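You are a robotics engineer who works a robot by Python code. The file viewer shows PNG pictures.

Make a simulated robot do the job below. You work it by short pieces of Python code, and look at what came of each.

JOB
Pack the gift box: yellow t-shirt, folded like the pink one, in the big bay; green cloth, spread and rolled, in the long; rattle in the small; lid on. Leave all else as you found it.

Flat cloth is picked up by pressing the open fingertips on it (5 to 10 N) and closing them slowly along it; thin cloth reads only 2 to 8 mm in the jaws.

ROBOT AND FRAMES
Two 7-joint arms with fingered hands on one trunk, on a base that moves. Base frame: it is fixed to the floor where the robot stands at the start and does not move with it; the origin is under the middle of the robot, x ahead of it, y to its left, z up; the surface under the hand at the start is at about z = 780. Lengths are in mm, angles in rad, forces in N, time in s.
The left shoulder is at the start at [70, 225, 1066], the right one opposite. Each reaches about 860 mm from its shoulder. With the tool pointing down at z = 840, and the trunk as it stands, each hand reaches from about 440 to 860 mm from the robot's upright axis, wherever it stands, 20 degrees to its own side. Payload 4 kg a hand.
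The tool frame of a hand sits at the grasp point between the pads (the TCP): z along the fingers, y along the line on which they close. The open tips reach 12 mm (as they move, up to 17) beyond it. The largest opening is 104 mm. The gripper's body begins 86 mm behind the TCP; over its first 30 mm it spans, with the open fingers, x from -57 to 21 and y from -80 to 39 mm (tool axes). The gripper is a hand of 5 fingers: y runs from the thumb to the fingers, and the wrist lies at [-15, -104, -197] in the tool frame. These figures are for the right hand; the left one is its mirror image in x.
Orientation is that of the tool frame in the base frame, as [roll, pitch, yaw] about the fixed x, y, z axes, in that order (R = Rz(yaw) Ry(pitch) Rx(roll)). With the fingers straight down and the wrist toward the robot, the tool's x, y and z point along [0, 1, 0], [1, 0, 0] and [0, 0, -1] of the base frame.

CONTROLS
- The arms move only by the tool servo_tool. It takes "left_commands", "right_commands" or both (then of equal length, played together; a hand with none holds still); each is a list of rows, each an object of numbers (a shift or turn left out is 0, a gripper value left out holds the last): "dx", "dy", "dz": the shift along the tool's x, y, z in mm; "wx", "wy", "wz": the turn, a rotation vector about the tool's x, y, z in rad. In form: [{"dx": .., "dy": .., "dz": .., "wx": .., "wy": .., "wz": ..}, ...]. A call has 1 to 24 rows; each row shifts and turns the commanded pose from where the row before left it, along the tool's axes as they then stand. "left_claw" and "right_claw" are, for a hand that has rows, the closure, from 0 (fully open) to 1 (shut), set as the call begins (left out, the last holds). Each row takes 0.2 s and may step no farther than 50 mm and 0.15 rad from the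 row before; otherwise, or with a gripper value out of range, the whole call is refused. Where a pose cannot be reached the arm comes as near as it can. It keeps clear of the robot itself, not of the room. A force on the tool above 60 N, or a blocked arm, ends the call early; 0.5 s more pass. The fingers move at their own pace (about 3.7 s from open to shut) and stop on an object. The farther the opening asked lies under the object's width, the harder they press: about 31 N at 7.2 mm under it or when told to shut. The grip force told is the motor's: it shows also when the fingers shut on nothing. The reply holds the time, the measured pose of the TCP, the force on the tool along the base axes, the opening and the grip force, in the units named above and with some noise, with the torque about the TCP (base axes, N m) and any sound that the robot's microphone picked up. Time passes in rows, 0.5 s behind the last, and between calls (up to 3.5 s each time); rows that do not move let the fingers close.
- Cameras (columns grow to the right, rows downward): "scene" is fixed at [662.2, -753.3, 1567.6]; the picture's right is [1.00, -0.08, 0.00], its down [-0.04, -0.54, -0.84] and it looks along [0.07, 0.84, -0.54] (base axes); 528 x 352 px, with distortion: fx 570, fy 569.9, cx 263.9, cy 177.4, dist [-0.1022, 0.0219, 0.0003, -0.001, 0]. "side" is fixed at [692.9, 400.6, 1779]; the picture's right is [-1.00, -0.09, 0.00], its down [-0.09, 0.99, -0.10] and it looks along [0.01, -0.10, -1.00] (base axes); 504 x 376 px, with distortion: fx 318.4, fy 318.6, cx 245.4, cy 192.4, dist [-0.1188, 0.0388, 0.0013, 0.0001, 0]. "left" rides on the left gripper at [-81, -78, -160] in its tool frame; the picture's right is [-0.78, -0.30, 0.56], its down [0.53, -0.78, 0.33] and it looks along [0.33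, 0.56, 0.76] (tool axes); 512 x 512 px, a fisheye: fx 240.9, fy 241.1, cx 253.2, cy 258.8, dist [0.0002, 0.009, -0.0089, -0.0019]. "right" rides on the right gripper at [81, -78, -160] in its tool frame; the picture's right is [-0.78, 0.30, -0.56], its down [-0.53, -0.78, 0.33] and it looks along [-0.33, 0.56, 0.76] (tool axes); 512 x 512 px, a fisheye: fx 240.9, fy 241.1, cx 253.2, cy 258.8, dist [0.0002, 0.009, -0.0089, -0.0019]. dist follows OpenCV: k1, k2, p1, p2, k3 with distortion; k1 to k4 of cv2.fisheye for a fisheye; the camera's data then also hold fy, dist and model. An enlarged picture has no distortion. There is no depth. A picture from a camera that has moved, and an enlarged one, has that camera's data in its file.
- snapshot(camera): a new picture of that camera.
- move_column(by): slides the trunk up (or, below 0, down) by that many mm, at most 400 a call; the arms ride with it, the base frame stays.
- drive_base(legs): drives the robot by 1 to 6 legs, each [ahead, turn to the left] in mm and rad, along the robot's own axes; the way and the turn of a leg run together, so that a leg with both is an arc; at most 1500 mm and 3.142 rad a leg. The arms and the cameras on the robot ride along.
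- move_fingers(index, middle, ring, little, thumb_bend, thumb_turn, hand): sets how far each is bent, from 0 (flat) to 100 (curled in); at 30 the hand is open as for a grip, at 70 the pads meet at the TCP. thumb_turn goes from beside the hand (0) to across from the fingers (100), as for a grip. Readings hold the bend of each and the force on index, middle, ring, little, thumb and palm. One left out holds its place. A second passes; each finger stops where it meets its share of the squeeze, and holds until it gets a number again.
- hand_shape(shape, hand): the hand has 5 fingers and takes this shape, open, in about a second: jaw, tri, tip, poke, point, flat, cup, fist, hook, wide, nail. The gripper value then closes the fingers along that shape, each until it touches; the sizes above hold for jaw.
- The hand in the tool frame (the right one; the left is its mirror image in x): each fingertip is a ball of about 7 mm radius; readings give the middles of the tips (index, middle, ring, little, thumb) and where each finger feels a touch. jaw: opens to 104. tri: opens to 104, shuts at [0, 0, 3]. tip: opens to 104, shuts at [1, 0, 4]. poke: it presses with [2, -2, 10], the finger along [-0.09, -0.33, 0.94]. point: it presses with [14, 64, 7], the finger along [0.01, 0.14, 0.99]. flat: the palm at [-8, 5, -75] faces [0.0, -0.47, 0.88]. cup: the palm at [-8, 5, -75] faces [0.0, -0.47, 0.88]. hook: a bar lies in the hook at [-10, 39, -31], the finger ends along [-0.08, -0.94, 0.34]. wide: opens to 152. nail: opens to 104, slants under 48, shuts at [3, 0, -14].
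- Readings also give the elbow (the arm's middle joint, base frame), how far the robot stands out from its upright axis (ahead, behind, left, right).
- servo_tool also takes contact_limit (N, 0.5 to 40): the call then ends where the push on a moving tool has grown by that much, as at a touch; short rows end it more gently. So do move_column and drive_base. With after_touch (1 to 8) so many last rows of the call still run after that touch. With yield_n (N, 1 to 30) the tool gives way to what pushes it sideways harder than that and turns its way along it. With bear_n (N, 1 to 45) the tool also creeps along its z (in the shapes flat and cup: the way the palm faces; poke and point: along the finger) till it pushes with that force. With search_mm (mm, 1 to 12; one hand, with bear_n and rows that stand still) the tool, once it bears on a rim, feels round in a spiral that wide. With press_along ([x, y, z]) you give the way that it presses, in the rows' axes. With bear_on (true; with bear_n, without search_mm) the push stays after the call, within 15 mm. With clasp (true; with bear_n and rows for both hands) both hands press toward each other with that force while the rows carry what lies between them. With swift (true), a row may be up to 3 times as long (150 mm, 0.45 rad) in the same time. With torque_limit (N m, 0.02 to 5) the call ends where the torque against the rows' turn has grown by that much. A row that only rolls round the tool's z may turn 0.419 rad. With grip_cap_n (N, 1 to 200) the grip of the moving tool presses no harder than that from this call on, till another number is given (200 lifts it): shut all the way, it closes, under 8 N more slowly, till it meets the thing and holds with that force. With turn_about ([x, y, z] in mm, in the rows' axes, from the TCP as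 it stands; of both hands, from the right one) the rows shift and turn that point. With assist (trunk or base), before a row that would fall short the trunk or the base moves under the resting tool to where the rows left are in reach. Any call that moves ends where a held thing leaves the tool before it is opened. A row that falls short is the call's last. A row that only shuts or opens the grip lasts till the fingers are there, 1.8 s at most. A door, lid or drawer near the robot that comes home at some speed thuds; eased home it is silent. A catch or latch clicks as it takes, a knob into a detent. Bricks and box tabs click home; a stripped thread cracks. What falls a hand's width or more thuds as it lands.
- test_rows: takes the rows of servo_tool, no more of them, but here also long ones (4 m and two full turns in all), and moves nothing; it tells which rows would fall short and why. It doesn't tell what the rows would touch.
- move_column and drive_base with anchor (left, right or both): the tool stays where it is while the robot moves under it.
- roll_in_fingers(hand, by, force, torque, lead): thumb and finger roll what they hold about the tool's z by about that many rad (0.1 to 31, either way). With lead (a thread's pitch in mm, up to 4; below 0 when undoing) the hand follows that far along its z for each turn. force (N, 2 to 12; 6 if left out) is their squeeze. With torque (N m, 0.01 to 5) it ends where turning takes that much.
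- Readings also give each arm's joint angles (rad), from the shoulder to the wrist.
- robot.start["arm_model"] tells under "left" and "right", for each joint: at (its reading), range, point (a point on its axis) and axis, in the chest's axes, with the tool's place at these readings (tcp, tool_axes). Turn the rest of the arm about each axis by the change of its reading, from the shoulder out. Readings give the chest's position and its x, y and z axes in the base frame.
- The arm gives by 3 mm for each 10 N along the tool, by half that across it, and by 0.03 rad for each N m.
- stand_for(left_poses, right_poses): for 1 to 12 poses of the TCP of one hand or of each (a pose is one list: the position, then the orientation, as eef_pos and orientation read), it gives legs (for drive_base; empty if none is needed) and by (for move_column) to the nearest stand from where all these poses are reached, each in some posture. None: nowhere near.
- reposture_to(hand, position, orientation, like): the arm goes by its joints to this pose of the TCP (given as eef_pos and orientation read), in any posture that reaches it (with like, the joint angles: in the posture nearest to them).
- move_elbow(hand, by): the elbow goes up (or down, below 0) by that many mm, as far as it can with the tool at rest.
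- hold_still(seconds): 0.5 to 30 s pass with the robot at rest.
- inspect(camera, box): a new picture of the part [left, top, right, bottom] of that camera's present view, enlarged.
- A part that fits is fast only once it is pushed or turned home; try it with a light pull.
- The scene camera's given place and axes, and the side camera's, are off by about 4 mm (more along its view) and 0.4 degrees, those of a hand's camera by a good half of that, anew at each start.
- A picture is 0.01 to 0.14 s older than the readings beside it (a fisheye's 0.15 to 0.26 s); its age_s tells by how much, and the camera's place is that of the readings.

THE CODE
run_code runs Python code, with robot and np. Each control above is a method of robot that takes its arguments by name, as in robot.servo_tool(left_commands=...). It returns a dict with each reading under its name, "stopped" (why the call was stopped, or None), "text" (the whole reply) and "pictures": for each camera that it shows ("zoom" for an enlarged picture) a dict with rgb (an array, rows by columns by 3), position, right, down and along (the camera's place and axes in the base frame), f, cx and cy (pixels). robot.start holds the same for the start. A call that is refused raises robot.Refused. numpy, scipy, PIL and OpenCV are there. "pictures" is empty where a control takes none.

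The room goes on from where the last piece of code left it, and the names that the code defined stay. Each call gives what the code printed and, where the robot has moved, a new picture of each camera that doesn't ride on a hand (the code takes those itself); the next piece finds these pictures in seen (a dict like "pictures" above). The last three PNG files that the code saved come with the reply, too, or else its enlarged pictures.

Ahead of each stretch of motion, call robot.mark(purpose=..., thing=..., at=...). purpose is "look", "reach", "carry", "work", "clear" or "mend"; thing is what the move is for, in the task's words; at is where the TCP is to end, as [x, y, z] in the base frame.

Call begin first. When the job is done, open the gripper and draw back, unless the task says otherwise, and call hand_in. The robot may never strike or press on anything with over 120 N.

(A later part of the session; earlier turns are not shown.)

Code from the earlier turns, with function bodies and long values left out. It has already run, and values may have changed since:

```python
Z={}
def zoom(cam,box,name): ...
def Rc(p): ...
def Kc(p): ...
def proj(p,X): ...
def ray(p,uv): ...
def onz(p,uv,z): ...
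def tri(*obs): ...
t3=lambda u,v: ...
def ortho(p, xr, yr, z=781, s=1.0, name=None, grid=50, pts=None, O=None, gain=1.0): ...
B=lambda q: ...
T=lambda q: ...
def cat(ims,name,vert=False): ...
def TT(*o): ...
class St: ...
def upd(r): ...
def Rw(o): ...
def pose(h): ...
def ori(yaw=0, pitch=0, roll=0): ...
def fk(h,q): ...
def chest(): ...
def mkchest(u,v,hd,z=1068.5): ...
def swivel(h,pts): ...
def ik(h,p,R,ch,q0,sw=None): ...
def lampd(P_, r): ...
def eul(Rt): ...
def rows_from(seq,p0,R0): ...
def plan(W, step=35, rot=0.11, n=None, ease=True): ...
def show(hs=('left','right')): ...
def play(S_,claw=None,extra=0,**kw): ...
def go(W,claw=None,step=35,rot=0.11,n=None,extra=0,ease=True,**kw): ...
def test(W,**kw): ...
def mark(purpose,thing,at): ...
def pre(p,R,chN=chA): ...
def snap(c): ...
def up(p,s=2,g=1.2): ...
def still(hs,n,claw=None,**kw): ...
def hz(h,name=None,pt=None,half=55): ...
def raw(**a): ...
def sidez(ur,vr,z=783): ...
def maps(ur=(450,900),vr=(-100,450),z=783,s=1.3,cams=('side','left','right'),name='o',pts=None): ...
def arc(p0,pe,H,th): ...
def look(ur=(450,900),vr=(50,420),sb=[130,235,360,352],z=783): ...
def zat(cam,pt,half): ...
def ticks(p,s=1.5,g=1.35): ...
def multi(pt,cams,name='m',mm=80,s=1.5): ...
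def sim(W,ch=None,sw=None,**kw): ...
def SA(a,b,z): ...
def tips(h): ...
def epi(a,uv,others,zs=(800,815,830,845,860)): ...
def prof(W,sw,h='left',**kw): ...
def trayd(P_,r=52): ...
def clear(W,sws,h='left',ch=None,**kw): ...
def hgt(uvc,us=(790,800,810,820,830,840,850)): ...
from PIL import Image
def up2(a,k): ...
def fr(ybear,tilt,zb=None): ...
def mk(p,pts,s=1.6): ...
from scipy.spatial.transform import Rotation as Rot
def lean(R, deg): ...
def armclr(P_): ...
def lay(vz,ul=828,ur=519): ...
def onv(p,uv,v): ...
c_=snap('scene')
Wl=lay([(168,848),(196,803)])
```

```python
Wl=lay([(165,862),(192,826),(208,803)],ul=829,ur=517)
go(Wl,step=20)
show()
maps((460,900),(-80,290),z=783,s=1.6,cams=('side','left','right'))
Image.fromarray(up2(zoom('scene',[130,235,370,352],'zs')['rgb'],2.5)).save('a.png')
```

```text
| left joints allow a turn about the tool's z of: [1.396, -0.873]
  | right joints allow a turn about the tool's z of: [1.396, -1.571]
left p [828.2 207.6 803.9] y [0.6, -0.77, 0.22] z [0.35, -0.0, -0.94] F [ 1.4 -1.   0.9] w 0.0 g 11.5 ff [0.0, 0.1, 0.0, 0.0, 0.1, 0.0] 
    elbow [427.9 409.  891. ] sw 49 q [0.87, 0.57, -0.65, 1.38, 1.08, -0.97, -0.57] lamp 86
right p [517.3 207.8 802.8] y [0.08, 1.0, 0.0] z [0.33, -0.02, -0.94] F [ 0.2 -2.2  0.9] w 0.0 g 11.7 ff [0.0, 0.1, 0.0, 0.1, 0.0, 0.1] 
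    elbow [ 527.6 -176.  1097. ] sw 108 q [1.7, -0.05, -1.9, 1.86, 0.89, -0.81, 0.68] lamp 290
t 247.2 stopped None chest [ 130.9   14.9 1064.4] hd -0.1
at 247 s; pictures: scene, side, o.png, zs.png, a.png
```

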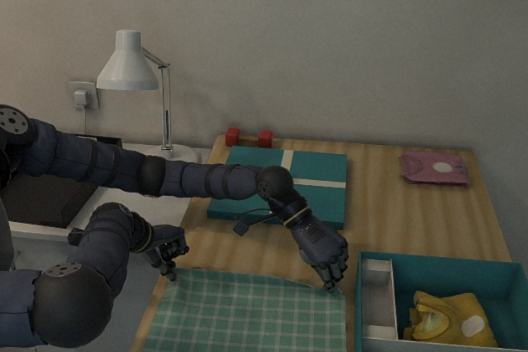

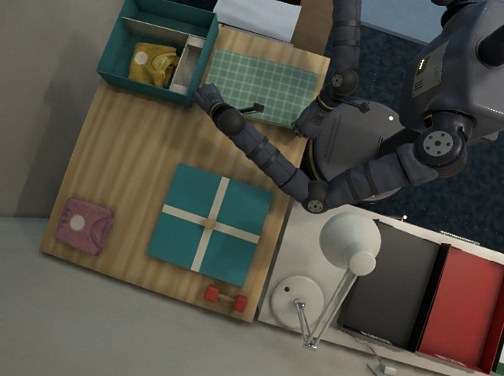

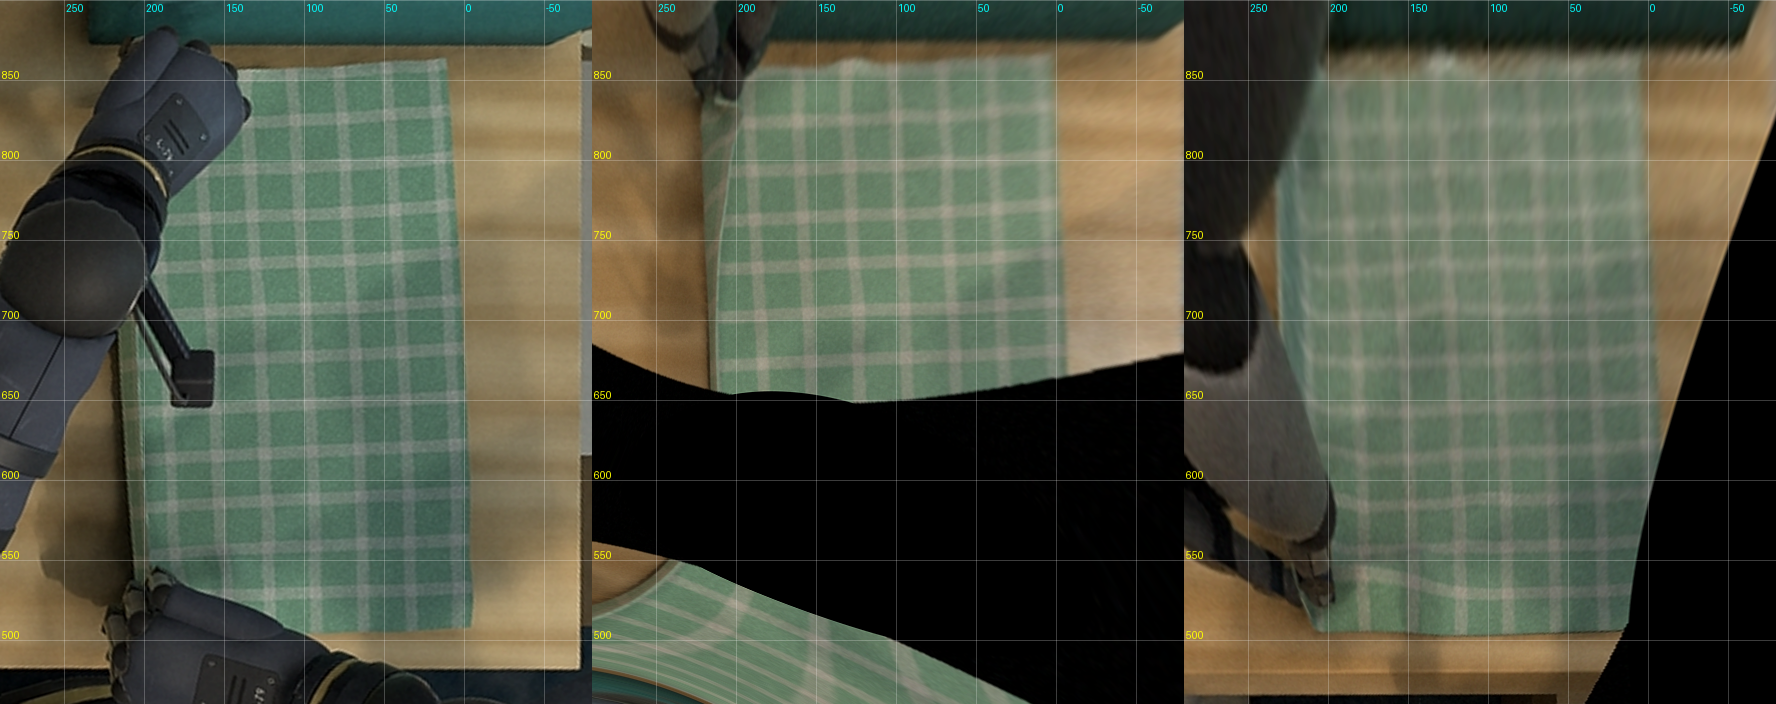

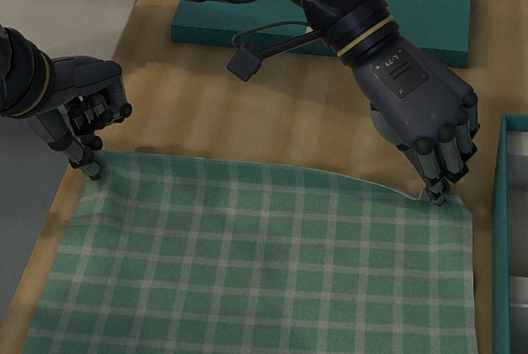

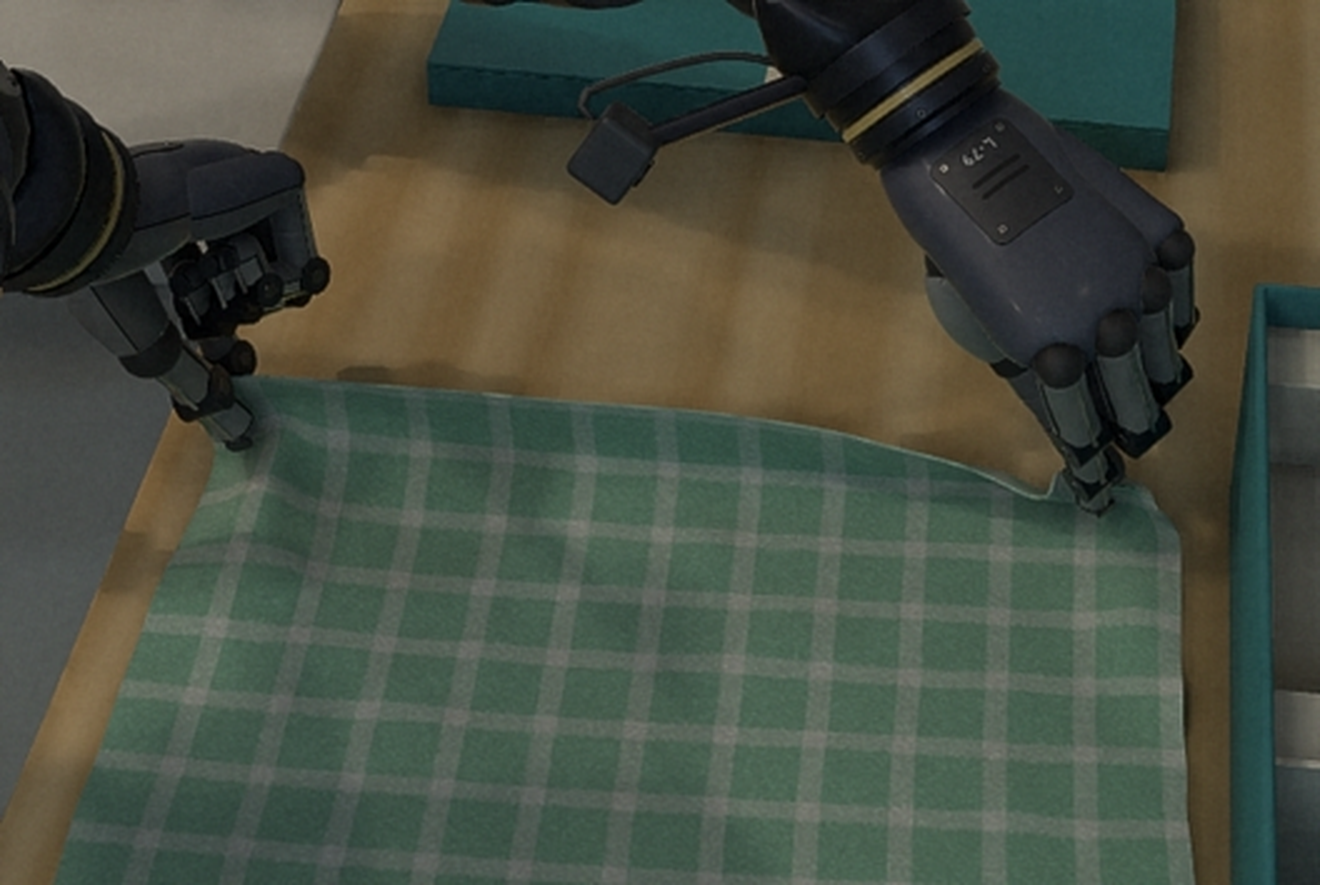

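```python
def RH(h,pit,yaw=12,rl=9):
    s=1 if h=='right' else -1
    return lean(ori(s*yaw,0,0)@np.eye(3),0) if False else Rot.from_euler('y',-pit,degrees=True).as_matrix()@Rot.from_euler('x',s*rl,degrees=True).as_matrix()@ori(s*yaw,0,0)
for h in ('left','right'):
    R=RH(h,0); cam=np.array([81 if h=='right' else -81,-78,-160]); wr=np.array([-15 if h=='right' else 15,-104,-197])
    print(h,np.round(R@cam),np.round(R@wr), np.round(R[:,2],2))
def lowclr(P_):
    pts=np.vstack([np.linspace(P_[1],P_[3],8),np.linspace(P_[3],P_[5],8)])
    return round(float(np.min(trayd(pts,55))))
cyc=[(535,795,2),(560,830,-10),(630,805,-30),(560,800,30),(590,830,0),(650,810,-35)]
for cu,cz in ((45,1068),(45,1130),(45,1190),(80,1190),(80,1250)):
  ch2=mkchest(cu,15,0,cz)
  for sw in (25,40,55,70,85):
    q=np.array([0.5,0.8,-0.6,1.9,0.8,-1.3,0.5]); a=[];b=[];e=[];j6=[]
    for u,z,pit in cyc:
        o=ik('left',np.array([u,186.,z]),RH('left',pit),ch2,q,sw); q=o[0]; P_=o[2]; a.append(armclr(P_)); b.append(lowclr(P_)); e.append(o[1]); j6.append(round(q[5],1))
    print(cu,cz,sw,'lamp',a,'low',b,'err',round(max(e),1),'j6',min(j6))
```

```text
left [-93. -37. 168.] [-99.  67. 189.] [ 0.  -0.2 -1. ]
right [-93.  37. 168.] [-99. -67. 189.] [ 0.   0.2 -1. ]
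45 1068 25 lamp [147, 132, 141, 180, 138, 132] low [-11, 25, 77, -30, 15, 90] err 0.0 j6 -1.9
45 1068 40 lamp [131, 105, 108, 174, 112, 102] low [-24, 33, 96, -46, 20, 108] err 0.0 j6 -1.8
45 1068 55 lamp [104, 69, 70, 153, 78, 68] low [27, 76, 122, 1, 65, 132] err 0.0 j6 -1.7
45 1068 70 lamp [66, 27, 28, 116, 37, 33] low [88, 132, 153, 58, 123, 160] err 0.0 j6 -1.5
45 1068 85 lamp [17, -20, -16, 61, -13, 0] low [149, 194, 180, 110, 181, 184] err 0.0 j6 -1.4
45 1130 25 lamp [142, 122, 119, 178, 128, 110] low [9, 35, 111, 6, 29, 125] err 0.0 j6 -1.8
45 1130 40 lamp [121, 91, 83, 165, 98, 79] low [21, 52, 127, 9, 45, 141] err 0.0 j6 -1.7
45 1130 55 lamp [89, 52, 43, 138, 60, 45] low [68, 101, 150, 49, 93, 161] err 0.0 j6 -1.6
45 1130 70 lamp [47, 6, 0, 96, 15, 14] low [124, 159, 176, 91, 151, 184] err 0.0 j6 -1.4
45 1130 85 lamp [-9, -50, -39, 38, -43, -5] low [149, 195, 180, 110, 181, 184] err 0.0 j6 -1.3
45 1190 25 lamp [135, 110, 100, 173, 116, 95] low [54, 73, 144, 54, 70, 161] err 0.0 j6 -1.6
45 1190 40 lamp [109, 75, 62, 154, 82, 64] low [71, 92, 157, 63, 87, 173] err 0.0 j6 -1.6
45 1190 55 lamp [73, 32, 21, 122, 40, 35] low [112, 136, 175, 91, 130, 184] err 0.0 j6 -1.5
45 1190 70 lamp [26, -18, -17, 76, -10, 14] low [149, 191, 180, 110, 181, 184] err 0.0 j6 -1.3
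45 1190 85 lamp [-30, -55, -30, 18, -55, 9] low [149, 195, 180, 110, 181, 184] err 0.0 j6 -1.2
80 1190 25 lamp [134, 111, 99, 172, 117, 93] low [52, 64, 128, 58, 61, 139] err 0.0 j6 -1.7
80 1190 40 lamp [108, 75, 58, 152, 82, 58] low [69, 85, 145, 67, 81, 155] err 0.0 j6 -1.6
80 1190 55 lamp [70, 31, 15, 117, 39, 21] low [111, 131, 166, 93, 126, 177] err 0.0 j6 -1.5
80 1190 70 lamp [21, -21, -28, 69, -14, -9] low [149, 189, 180, 110, 181, 184] err 0.0 j6 -1.4
80 1190 85 lamp [-38, -55, -48, 9, -55, -15] low [149, 195, 180, 110, 181, 184] err 0.0 j6 -1.2
80 1250 25 lamp [125, 98, 84, 163, 104, 83] low [107, 113, 162, 110, 112, 176] err 0.0 j6 -1.6
80 1250 40 lamp [94, 58, 41, 138, 65, 48] low [123, 133, 174, 110, 130, 184] err 0.0 j6 -1.5
80 1250 55 lamp [53, 10, -1, 100, 17, 19] low [149, 173, 180, 110, 169, 184] err 0.0 j6 -1.4
80 1250 70 lamp [3, -46, -28, 51, -38, 4] low [149, 195, 180, 110, 181, 184] err 0.0 j6 -1.2
80 1250 85 lamp [-46, -48, -21, -6, -55, 10] low [149, 195, 180, 110, 181, 184] err 0.0 j6 -1.1
at 247 s; pictures: none, as the robot has not moved
```

```python
mark('clear','green cloth',(520,222,845))
pl,Rl_=pose('left'); pr,Rr_=pose('right')
S_=plan({'left':[(pl+[0,8,6],Rl_),(pl+[-8,18,42],Rl_)],'right':[(pr+[0,10,6],Rr_),(pr+[6,18,42],Rr_)]},step=14)
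S_={h:[pose(h)]*3+S_[h] for h in S_}
play(S_,claw={'left':0.72,'right':0.72})
show()
maps((460,900),(-80,290),z=783,s=1.6,cams=('side','left','right'))
Image.fromarray(up2(zoom('scene',[130,235,370,352],'zs')['rgb'],2.5)).save('a.png')
```

```text
| left joints allow a turn about the tool's z of: [1.571, -0.873]
  | right joints allow a turn about the tool's z of: [1.396, -1.396]
left p [820.7 225.2 845.7] y [0.6, -0.77, 0.22] z [0.35, -0.0, -0.94] F [ 0.6  0.6 -0.8] w 31.7 g 0.1 ff [0.1, 0.1, 0.0, 0.1, 0.0, 0.1] 
    elbow [427.  423.1 909. ] sw 49 q [0.91, 0.63, -0.62, 1.44, 1.12, -1.04, -0.55] lamp 70
right p [523.1 225.7 844.9] y [0.08, 1.0, 0.0] z [0.33, -0.02, -0.94] F [ 1.1 -2.1  0.9] w 32.2 g 0.1 ff [0.1, 0.0, 0.0, 0.0, 0.0, 0.0] 
    elbow [ 528.4 -174.8 1080. ] sw 98 q [1.62, -0.05, -1.72, 1.81, 0.99, -0.95, 0.49] lamp 268
t 250.1 stopped None chest [ 130.7   14.9 1068.4] hd -0.1
at 250 s; pictures: scene, side, o.png, zs.png, a.png
```

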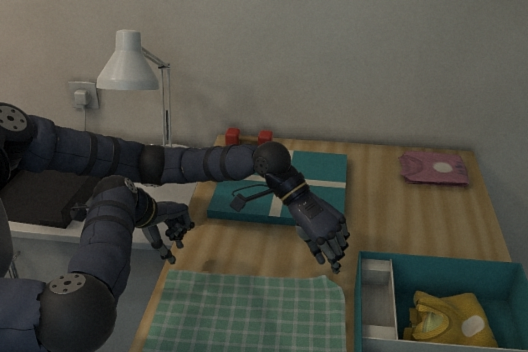

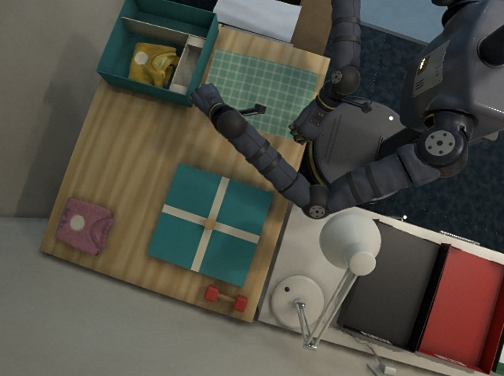

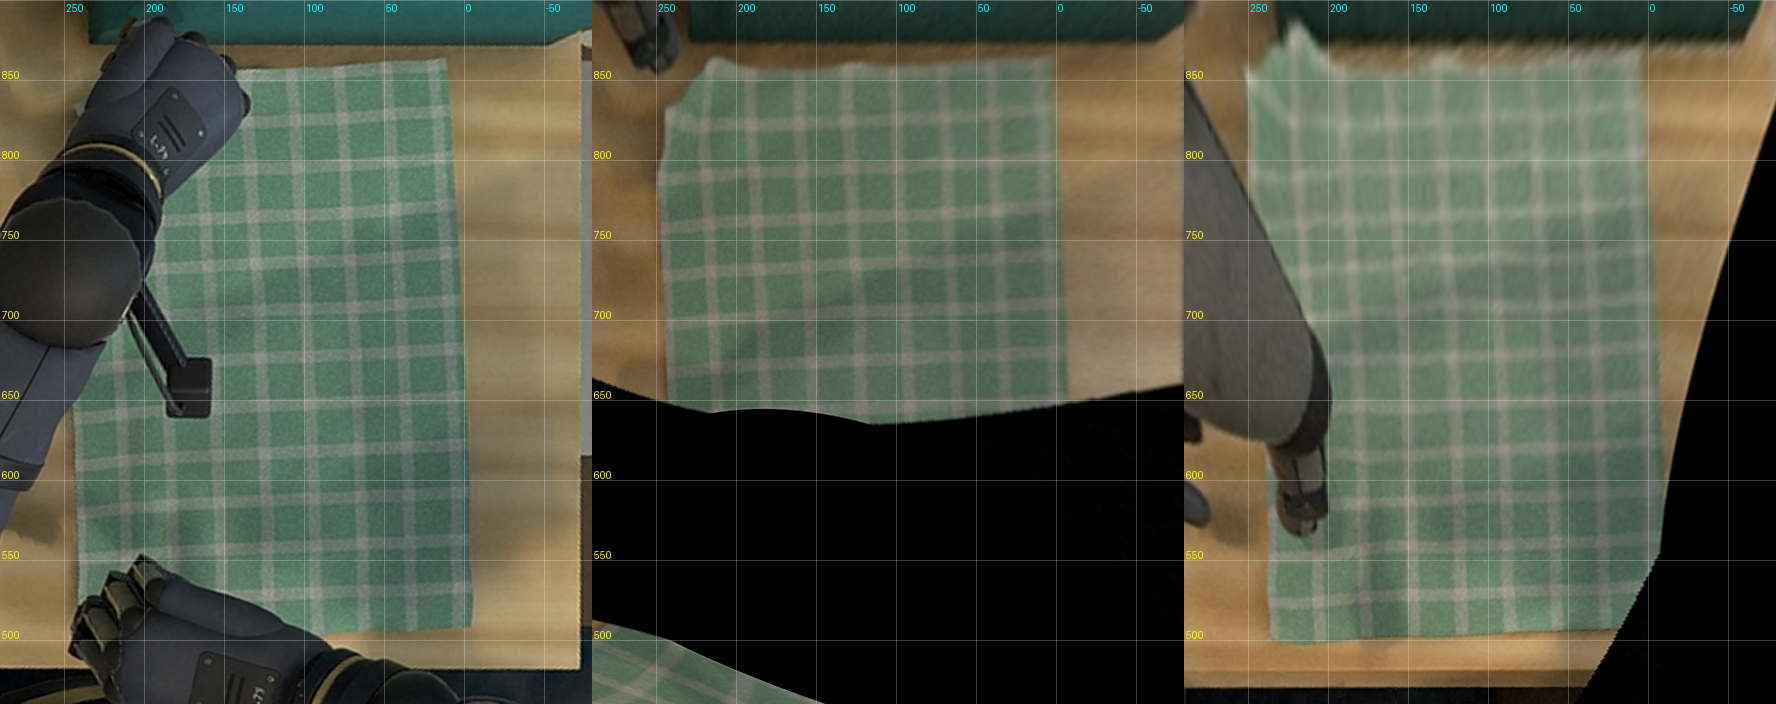

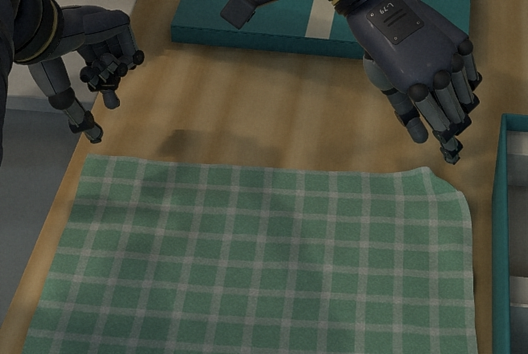

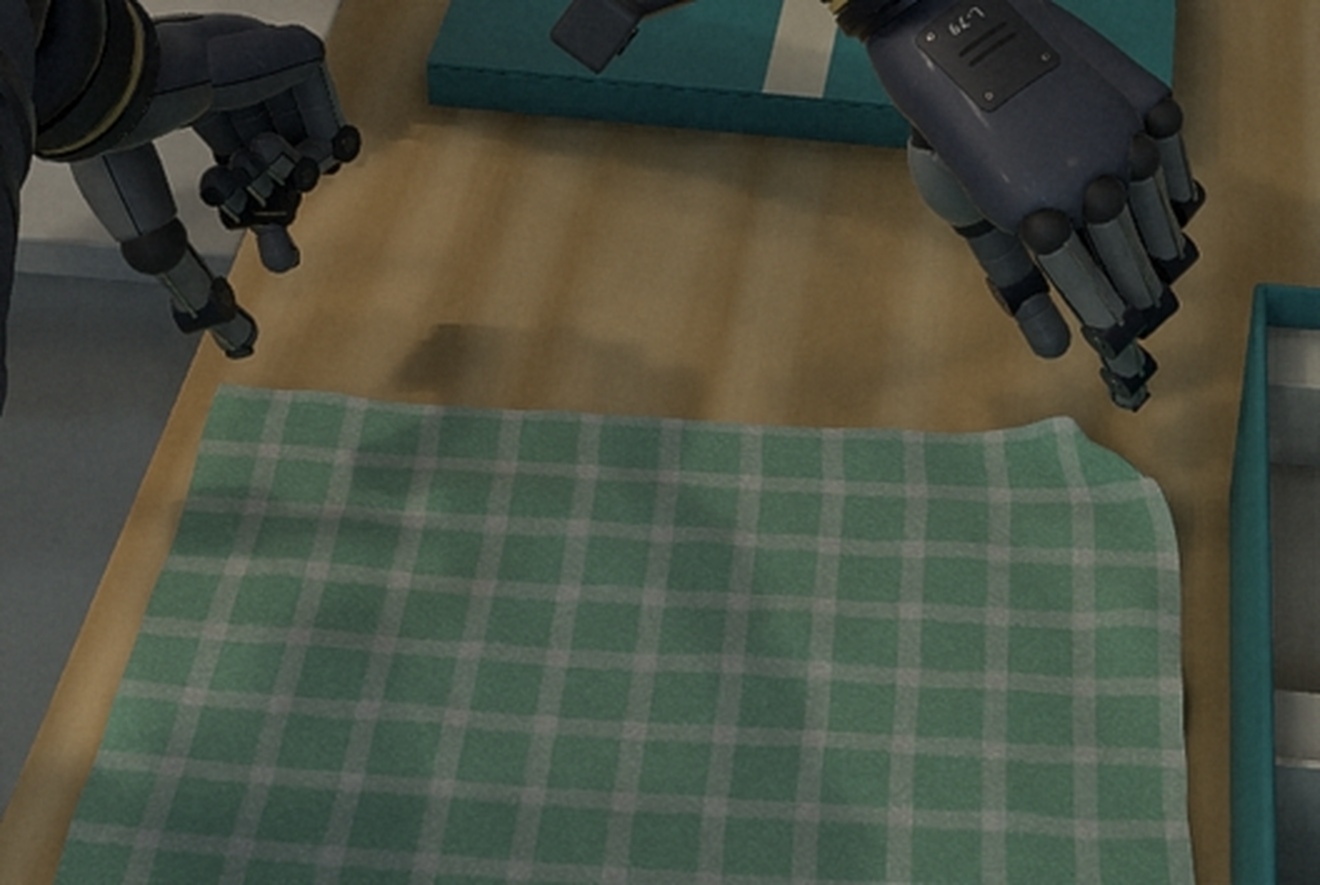

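```python
mark('reach','green cloth',(528,50,797))
upd(robot.move_column(by=105,anchor='both'))
show()
W={'left':[((730,215,865),lean(ori(-32,0),12)),((615,186,840),RH('left',3))],
   'right':[((560,120,860),ori(50,0,-13)),((618,52,840),RH('right',3))]}
clear(W,[30,45,60]); sim(W); print(test(W)['text'][:200])
```

```text
left p [820.6 225.2 844.9] y [0.6, -0.77, 0.22] z [0.34, -0.0, -0.94] F [ 1.2  0.6 -0.7] w 31.7 g 0.0 ff [0.0, 0.1, 0.0, 0.1, 0.1, 0.0] 
    elbow [406.8 411.7 975. ] sw 50 q [0.76, 0.58, -0.65, 1.32, 1.11, -0.85, -0.69] lamp 21
right p [523.1 226.1 843.5] y [0.08, 1.0, 0.0] z [0.33, -0.02, -0.94] F [ 1.5 -1.6  2.1] w 32.2 g 0.1 ff [0.1, 0.1, 0.1, 0.0, 0.0, 0.0] 
    elbow [ 523.8 -167.6 1115. ] sw 95 q [1.43, -0.07, -1.87, 1.72, 0.74, -0.86, 0.56] lamp 268
t 252.2 stopped None chest [ 130.9   15.  1170.9] hd -0.1
sw,lamp,low,-err [(30, 69.0, 45.0, -0.0), (45, 32.0, 83.0, -0.0), (60, -11.0, 139.0, -0.0)] q [0.39, 0.85, -0.67, 2.16, 0.56, -1.15, 0.76]
left maxerr 0.0 sw 46..51 lamp min 15 elbow zmin 918 q [0.25, 0.68, -0.45, 2.16, 0.53, -1.27, 0.57]
right maxerr 0.0 sw 81..94 lamp min 264 elbow zmin 1051 q [1.19, 0.41, -1.63, 1.95, 0.45, -1.27, 1.54]
15 rows: every row is in reach
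left fingertips at the last pose, as now bent (base frame): [[660.0, 45.0, 839.0], [640.0, 72.0, 887.0], [643.0, 89.0, 892.0], [647.0, 101.0, 897.0], [619.0, 63.0, 837.0]]
right fingertips at the last pose, as now bent (base frame): [[637.0, -77.0, 840.0], [607.0, -93.0, 887.0], [604.0, -110.0, 892.0], [602.0, -121.0, 896.0], [593.0, -77.0, 837.0]]
every row is in reach
left fingertips at the last pose, as now bent (base frame): [[660.0, 45.0, 839.0], [640.0, 72.0, 887.0], [643.0, 89.0, 892.0], [647.0, 101.0, 897.0], [619.0, 63.0, 837.0]]
right
at 252 s; pictures: scene, side
```

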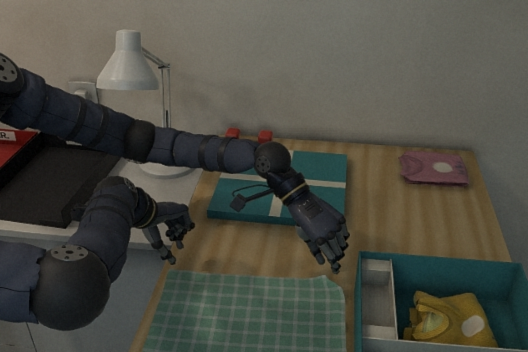

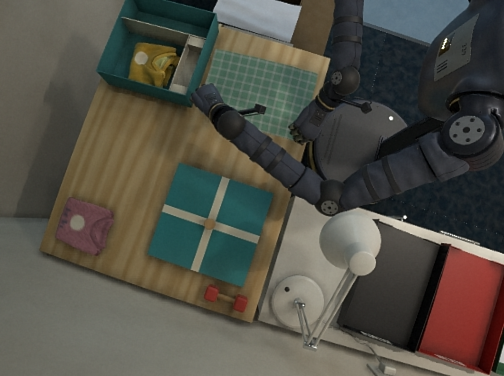

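```python
upd(robot.move_elbow(hand='left',by=-36))
show(['left'])
go(W,claw={'left':0.77,'right':0.77})
show()
```

```text
left p [820.7 225.7 845.2] y [0.6, -0.77, 0.22] z [0.34, 0.0, -0.94] F [ 0.5  0.8 -0.6] w 31.7 g 0.0 ff [0.0, 0.0, 0.0, 0.0, 0.0, 0.1] 
    elbow [402.6 368.9 941. ] sw 33 q [0.66, 0.42, -0.35, 1.32, 0.94, -1.02, -0.82] lamp 63
t 253.1 stopped None chest [ 131.    14.7 1172.1] hd -0.1
  | left joints allow a turn about the tool's z of: [3.84, -1.222]
  | right joints allow a turn about the tool's z of: [1.745, -1.047]
left p [614.4 184.8 841.4] y [0.98, -0.2, 0.08] z [0.05, -0.15, -0.99] F [ 1.6 -0.3 -0.1] w 22.1 g 0.0 ff [0.1, 0.0, 0.1, 0.1, 0.0, 0.0] 
    elbow [259.1 356.1 866. ] sw 25 q [0.13, 0.37, -0.2, 2.15, 0.43, -1.42, 0.27] lamp 123
right p [617.5  51.5 840.7] y [0.97, 0.21, 0.08] z [0.05, 0.16, -0.99] F [-0.1  1.1  1.5] w 22.6 g 0.1 ff [0.0, 0.1, 0.0, 0.0, 0.0, 0.0] 
    elbow [ 480.1 -324.  1035. ] sw 76 q [1.12, 0.41, -1.57, 1.95, 0.42, -1.28, 1.48] lamp 417
t 256.6 stopped None chest [ 130.8   14.6 1172.4] hd -0.1
at 257 s; pictures: scene, side
```

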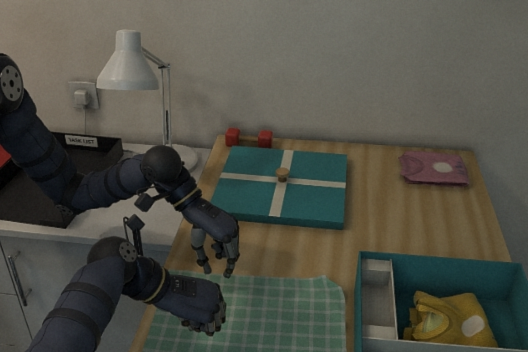

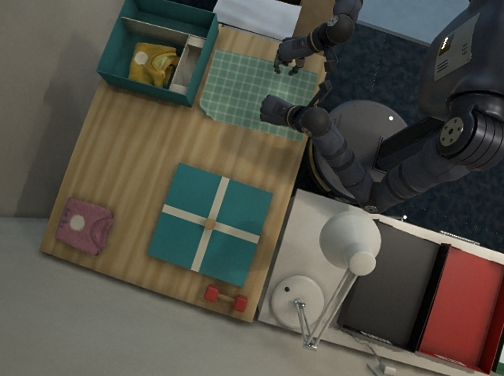

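```python
upd(robot.drive_base(legs=[[-88,0]]))
show()
maps((470,640),(-30,270),z=782,s=2.0,cams=('side','left','right'))
W={'left':[((526,184,797),RH('left',3))]}
clear(W,[20,25,35])
```

```text
left p [526.1 185.2 842.5] y [0.98, -0.2, 0.08] z [0.05, -0.15, -0.99] F [0.5 0.2 0.2] w 22.1 g 0.0 ff [0.0, 0.0, 0.0, 0.1, 0.0, 0.0] 
    elbow [173.2 356.4 866. ] sw 25 q [0.13, 0.37, -0.2, 2.15, 0.43, -1.43, 0.27] lamp 120
right p [528.7  51.3 841.7] y [0.97, 0.21, 0.09] z [0.05, 0.15, -0.99] F [2.  0.1 0.4] w 22.6 g 0.0 ff [0.0, 0.0, 0.0, 0.0, 0.0, 0.0] 
    elbow [ 392.3 -324.1 1035. ] sw 76 q [1.12, 0.41, -1.57, 1.95, 0.42, -1.29, 1.48] lamp 399
t 258.0 stopped None chest [  41.4   15.  1172.4] hd -0.1
sw,lamp,low,-err [(20, 134.0, 50.0, -0.0), (25, 128.0, 42.0, -0.0), (35, 114.0, 47.0, -0.0)] q [0.1, 0.5, -0.32, 2.08, 0.43, -1.22, 0.38]
at 258 s; pictures: scene, side, o.png
```

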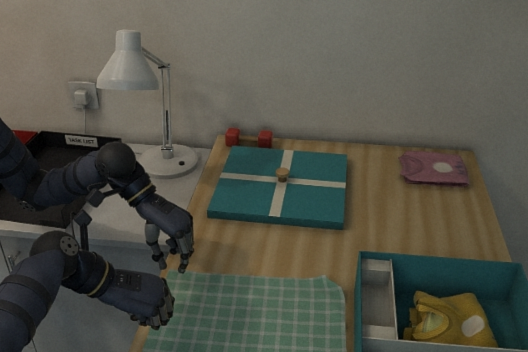

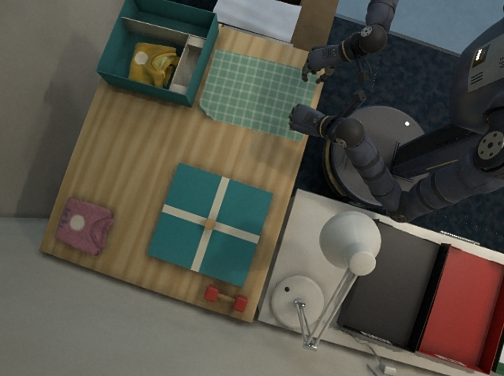

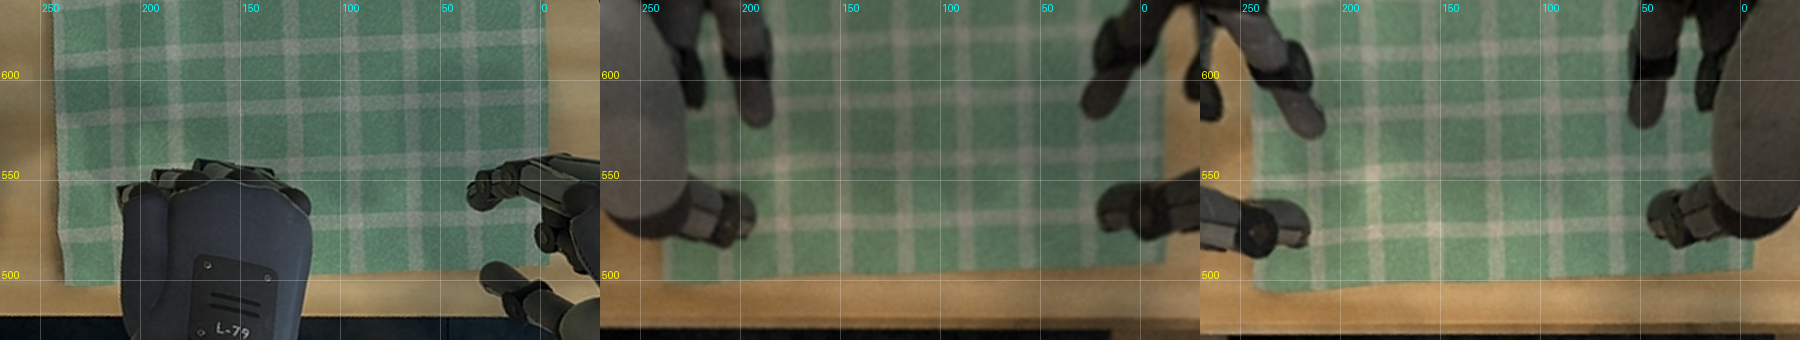

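```python
go({'left':[((526,182,797.5),RH('left',3))],'right':[((531,50,797.5),RH('right',3))]},step=16)
still(['left','right'],4,bear_n=7)
show()
still(['left','right'],7,claw={'left':1.0,'right':1.0},bear_n=7,grip_cap_n=12)
show()
def hh(name='h',mm=60):
    ims=[]
    for h in ('left','right'):
        p=zat(h,pose(h)[0],mm); Z[h]=p; ims.append(ticks(p,1.5))
    cat(ims,name)
hh()
```

```text
| left joints allow a turn about the tool's z of: [3.665, -1.222]
  | right joints allow a turn about the tool's z of: [1.92, -1.222]
left p [527.2 181.5 794.8] y [0.98, -0.2, 0.08] z [0.05, -0.15, -0.99] F [0.2 1.2 6.2] w 23.5 g 0.1 ff [0.0, 0.0, 0.0, 0.1, 0.0, 0.0] 
    elbow [150.7 351.6 861. ] sw 25 q [0.06, 0.36, -0.22, 2.07, 0.39, -1.28, 0.23] lamp 143
right p [531.7  50.2 794.4] y [0.97, 0.21, 0.08] z [0.05, 0.16, -0.99] F [-0.1 -0.5  5.5] w 22.7 g 0.0 ff [0.0, 0.0, 0.1, 0.0, 0.0, 0.0] 
    elbow [ 380.7 -322.4 1011. ] sw 75 q [1.04, 0.4, -1.6, 1.86, 0.33, -1.2, 1.48] lamp 408
t 260.5 stopped None chest [  42.4   14.8 1172.5] hd -0.1
left p [527.  180.7 795. ] y [0.98, -0.2, 0.08] z [0.05, -0.15, -0.99] F [-0.9  0.6  4.7] w 0.0 g 12.1 ff [0.0, 0.1, 0.0, 0.0, 0.0, 0.0] 
    elbow [149.8 351.4 860. ] sw 25 q [0.05, 0.36, -0.22, 2.07, 0.38, -1.27, 0.24] lamp 144
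right p [531.8  51.5 793.3] y [0.97, 0.21, 0.09] z [0.05, 0.16, -0.99] F [-0.7  0.1  6.7] w 0.0 g 11.5 ff [0.0, 0.0, 0.0, 0.1, 0.1, 0.1] 
    elbow [ 380.3 -320.5 1009. ] sw 75 q [1.03, 0.4, -1.6, 1.86, 0.32, -1.2, 1.48] lamp 407
t 266.9 stopped None chest [  42.    14.8 1172.4] hd -0.1
at 268 s; pictures: scene, side, h.png
```

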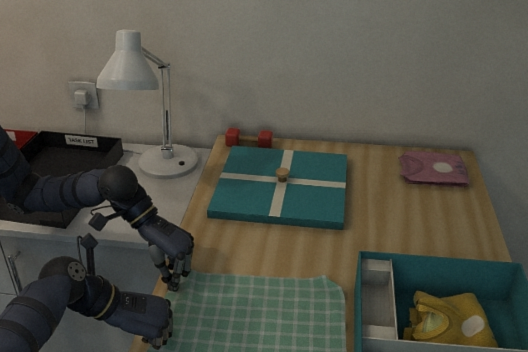

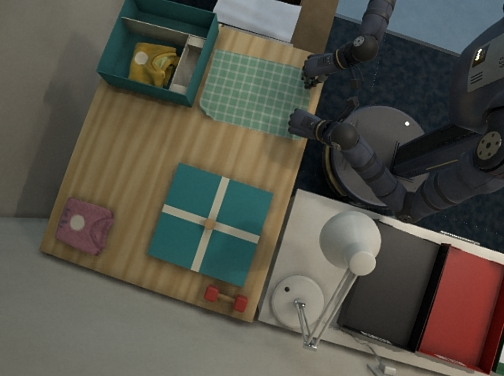

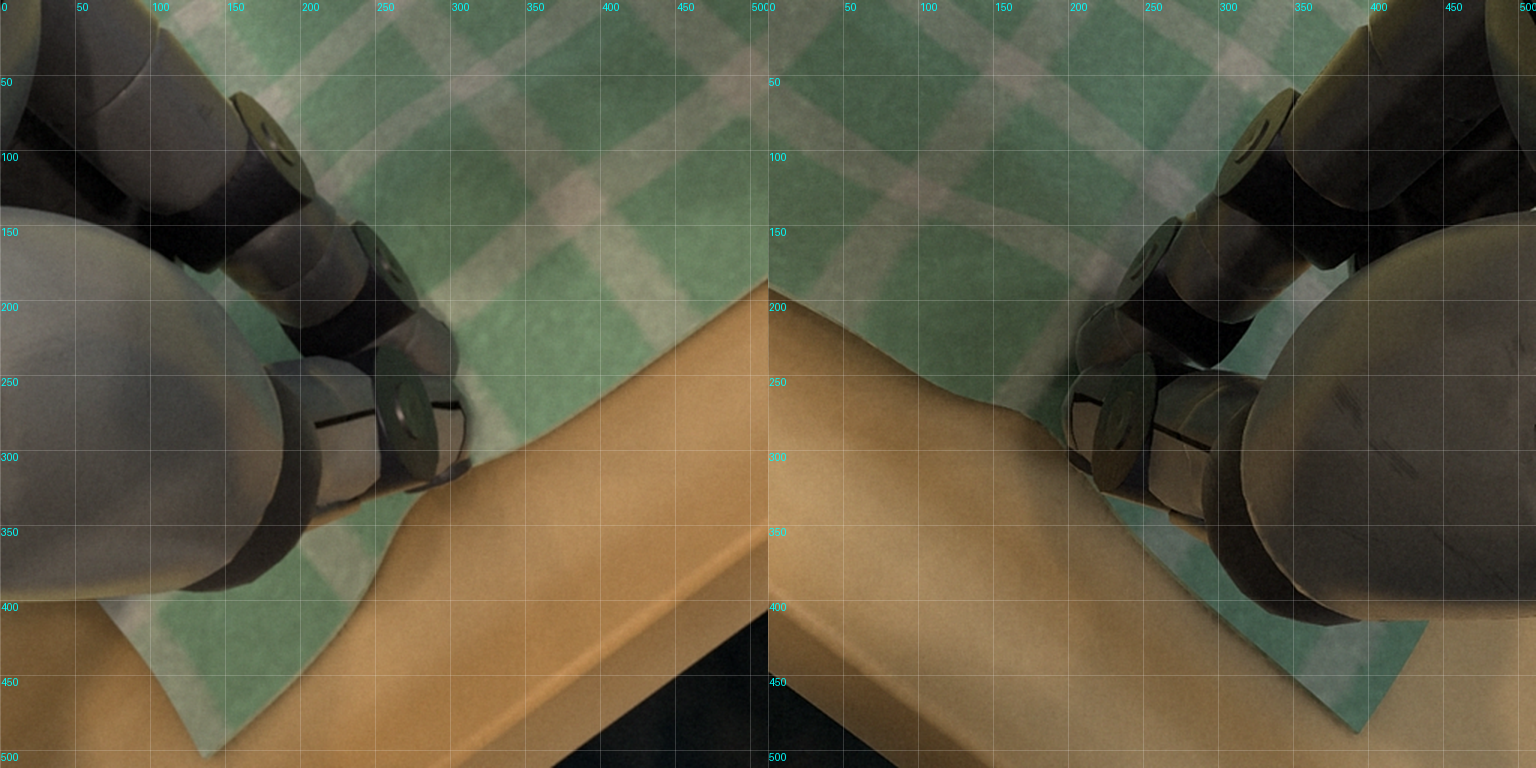

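```python
mark('work','green cloth',(600,50,805))
go({'left':[((530,181,828),RH('left',-3))],'right':[((535,51,828),RH('right',-3))]},step=12)
show()
hh(mm=80)
Image.fromarray(up2(zoom('scene',[110,255,256,352],'zs')['rgb'],2.5)).save('a.png')
```

```text
| left joints allow a turn about the tool's z of: [3.665, -1.222]
  | right joints allow a turn about the tool's z of: [2.094, -0.873]
left p [530.4 181.6 824.7] y [0.98, -0.21, -0.02] z [-0.06, -0.16, -0.99] F [-0.6  1.1 -0.2] w 0.0 g 3.3 ff [0.0, 0.0, 0.0, 0.0, 0.0, 0.1] 
    elbow [189.4 352.6 868. ] sw 25 q [0.18, 0.36, -0.22, 2.06, 0.47, -1.48, 0.27] lamp 124
right p [535.2  50.9 824.3] y [0.98, 0.2, -0.03] z [-0.06, 0.16, -0.99] F [-0.1  0.1 -0.7] w 0.0 g 2.3 ff [0.0, 0.1, 0.0, 0.0, 0.0, 0.1] 
    elbow [ 390.7 -321.4 1029. ] sw 75 q [1.1, 0.4, -1.52, 1.86, 0.55, -1.24, 1.4] lamp 404
t 269.4 stopped None chest [  43.2   15.  1172.4] hd -0.1
at 270 s; pictures: scene, side, h.png, zs.png, a.png
```

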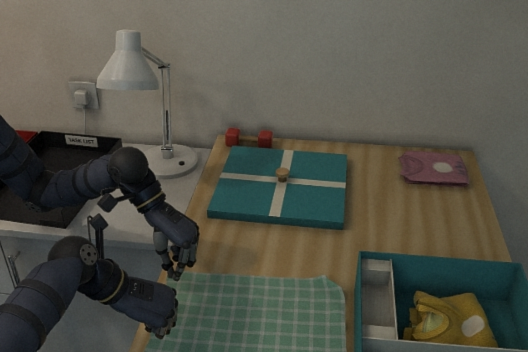

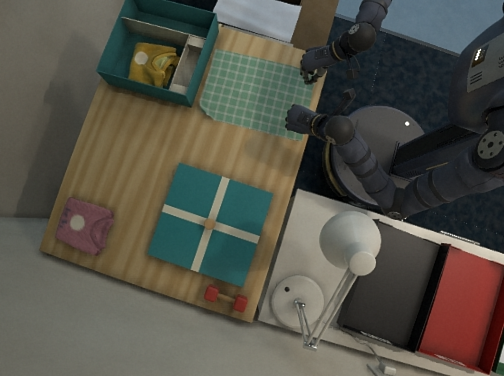

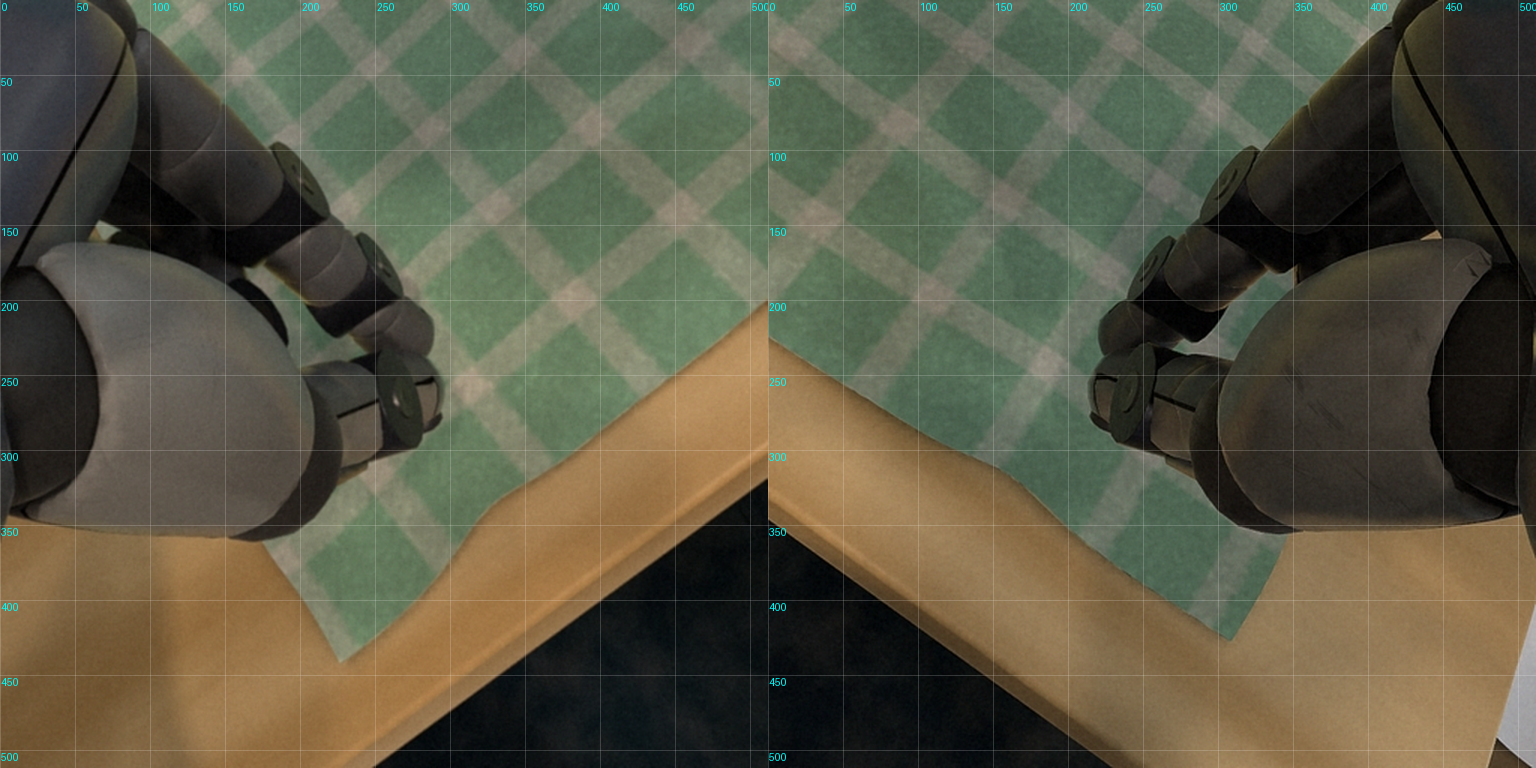

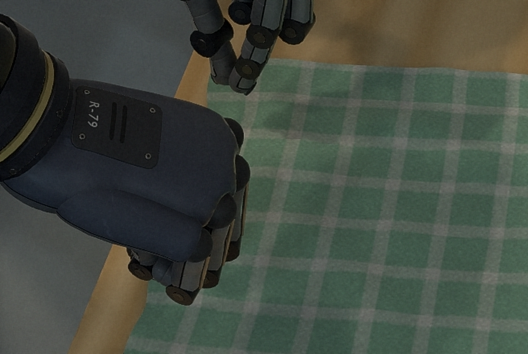

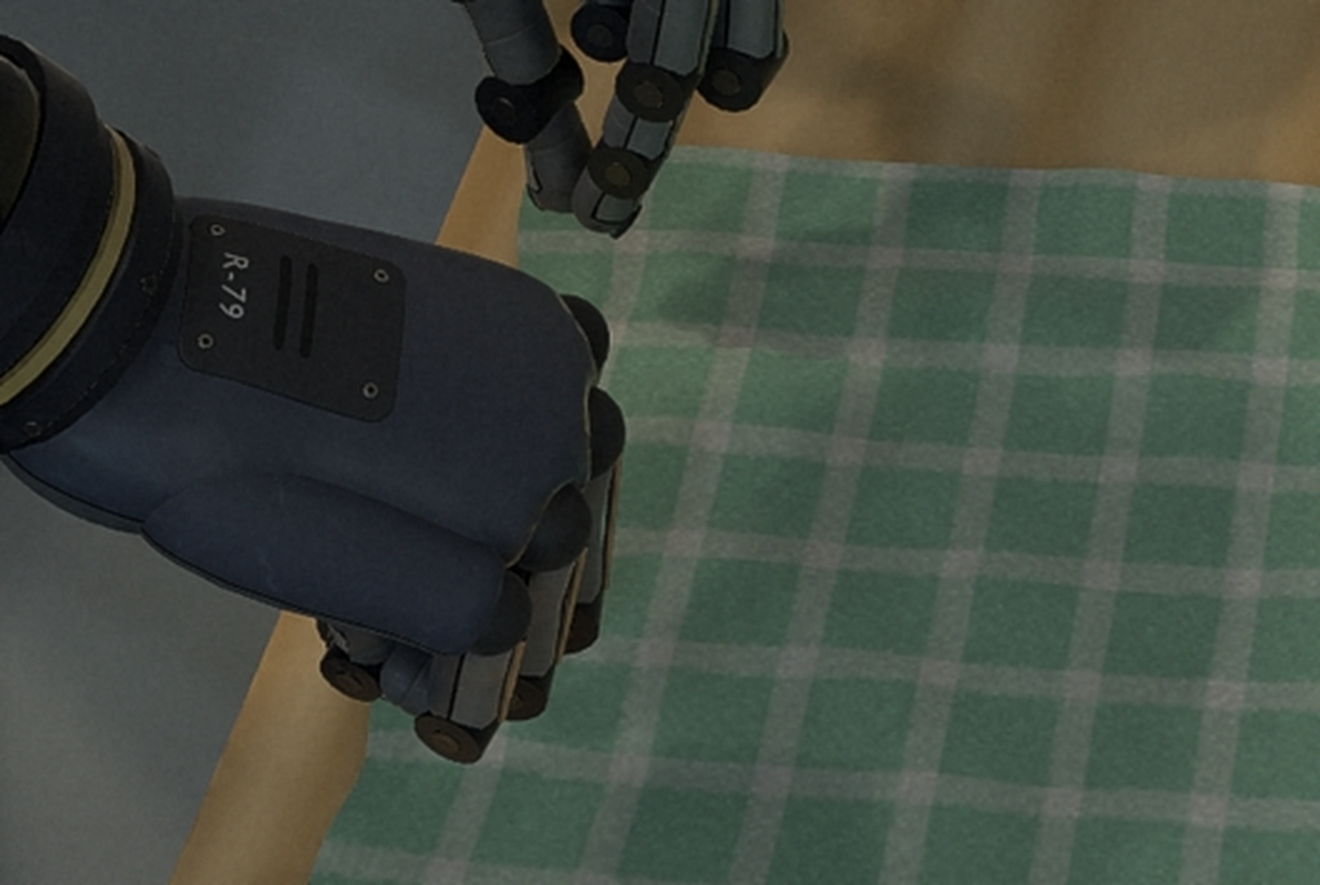

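```python
mark('mend','green cloth',(541,50,795))
upd(robot.hand_shape(shape='jaw',hand='left')); upd(robot.hand_shape(shape='jaw',hand='right'))
def RJ(h,pit): return RH(h,pit,yaw=17,rl=4)
W={'left':[((535,184,822),RJ('left',1)),((537,184,798),RJ('left',1.5))],'right':[((540,48,822),RJ('right',1)),((542,48,798),RJ('right',1.5))]}
print(test(W)['text'][:100])
go(W,claw={'left':0.58,'right':0.58},n=10)
still(['left','right'],4,bear_n=8)
show(); print(tips('left')); print(tips('right'))
hh(mm=70)
```

```text
3 rows: every row is in reach
left fingertips at the last pose, as now bent (base frame): [[608.0, 37.0, 797.0], [620.0, 50.0, 796.0], [629.0, 65.0, 799.0], [634.0, 81.0, 817.0], [511.0, 98.0, 794.0]]
right fingertips at the last pose, as now bent (base frame): [[599.0, -54.0, 799.0], [595.0, -71.0, 796.0], [601.0, -88.0, 798.0], [594.0, -104.0, 814.0], [481.0, -70.0, 793.0]]
every row is in reach
left fingertips at the last pose, as now bent (base frame): [[608.0, 37.0, 797
  | left joints allow a turn about the tool's z of: [3.665, -1.396]
  | right joints allow a turn about the tool's z of: [2.094, -0.873]
left p [536.7 183.8 794.4] y [0.96, -0.29, 0.04] z [0.02, -0.07, -1.0] F [-0.1  1.   5.5] w 44.2 g 0.1 ff [0.1, 0.0, 0.1, 0.0, 0.0, 0.0] 
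    elbow [174.4 360.7 867. ] sw 28 q [0.14, 0.39, -0.28, 2.02, 0.4, -1.32, 0.17] lamp 139
right p [542.4  47.9 793.3] y [0.96, 0.29, 0.05] z [0.03, 0.07, -1.0] F [-0.3 -0.1  4.2] w 44.2 g 0.1 ff [0.0, 0.0, 0.1, 0.1, 0.0, 0.0] 
    elbow [ 390.  -313.3 1022. ] sw 77 q [1.09, 0.38, -1.61, 1.8, 0.42, -1.19, 1.35] lamp 402
t 275.4 stopped None chest [  42.5   14.8 1171.8] hd -0.1
[[562.8 168.9 792.1]
 [567.8 185.5 790.5]
 [572.4 202.4 794.2]
 [578.8 215.4 805.3]
 [508.4 192.2 790.3]]
[[568.3  61.8 791.3]
 [573.2  46.1 789.6]
 [578.8  30.2 793.5]
 [584.5  14.9 804.4]
 [514.4  39.6 788.8]]
at 275 s; pictures: scene, side, h.png
```

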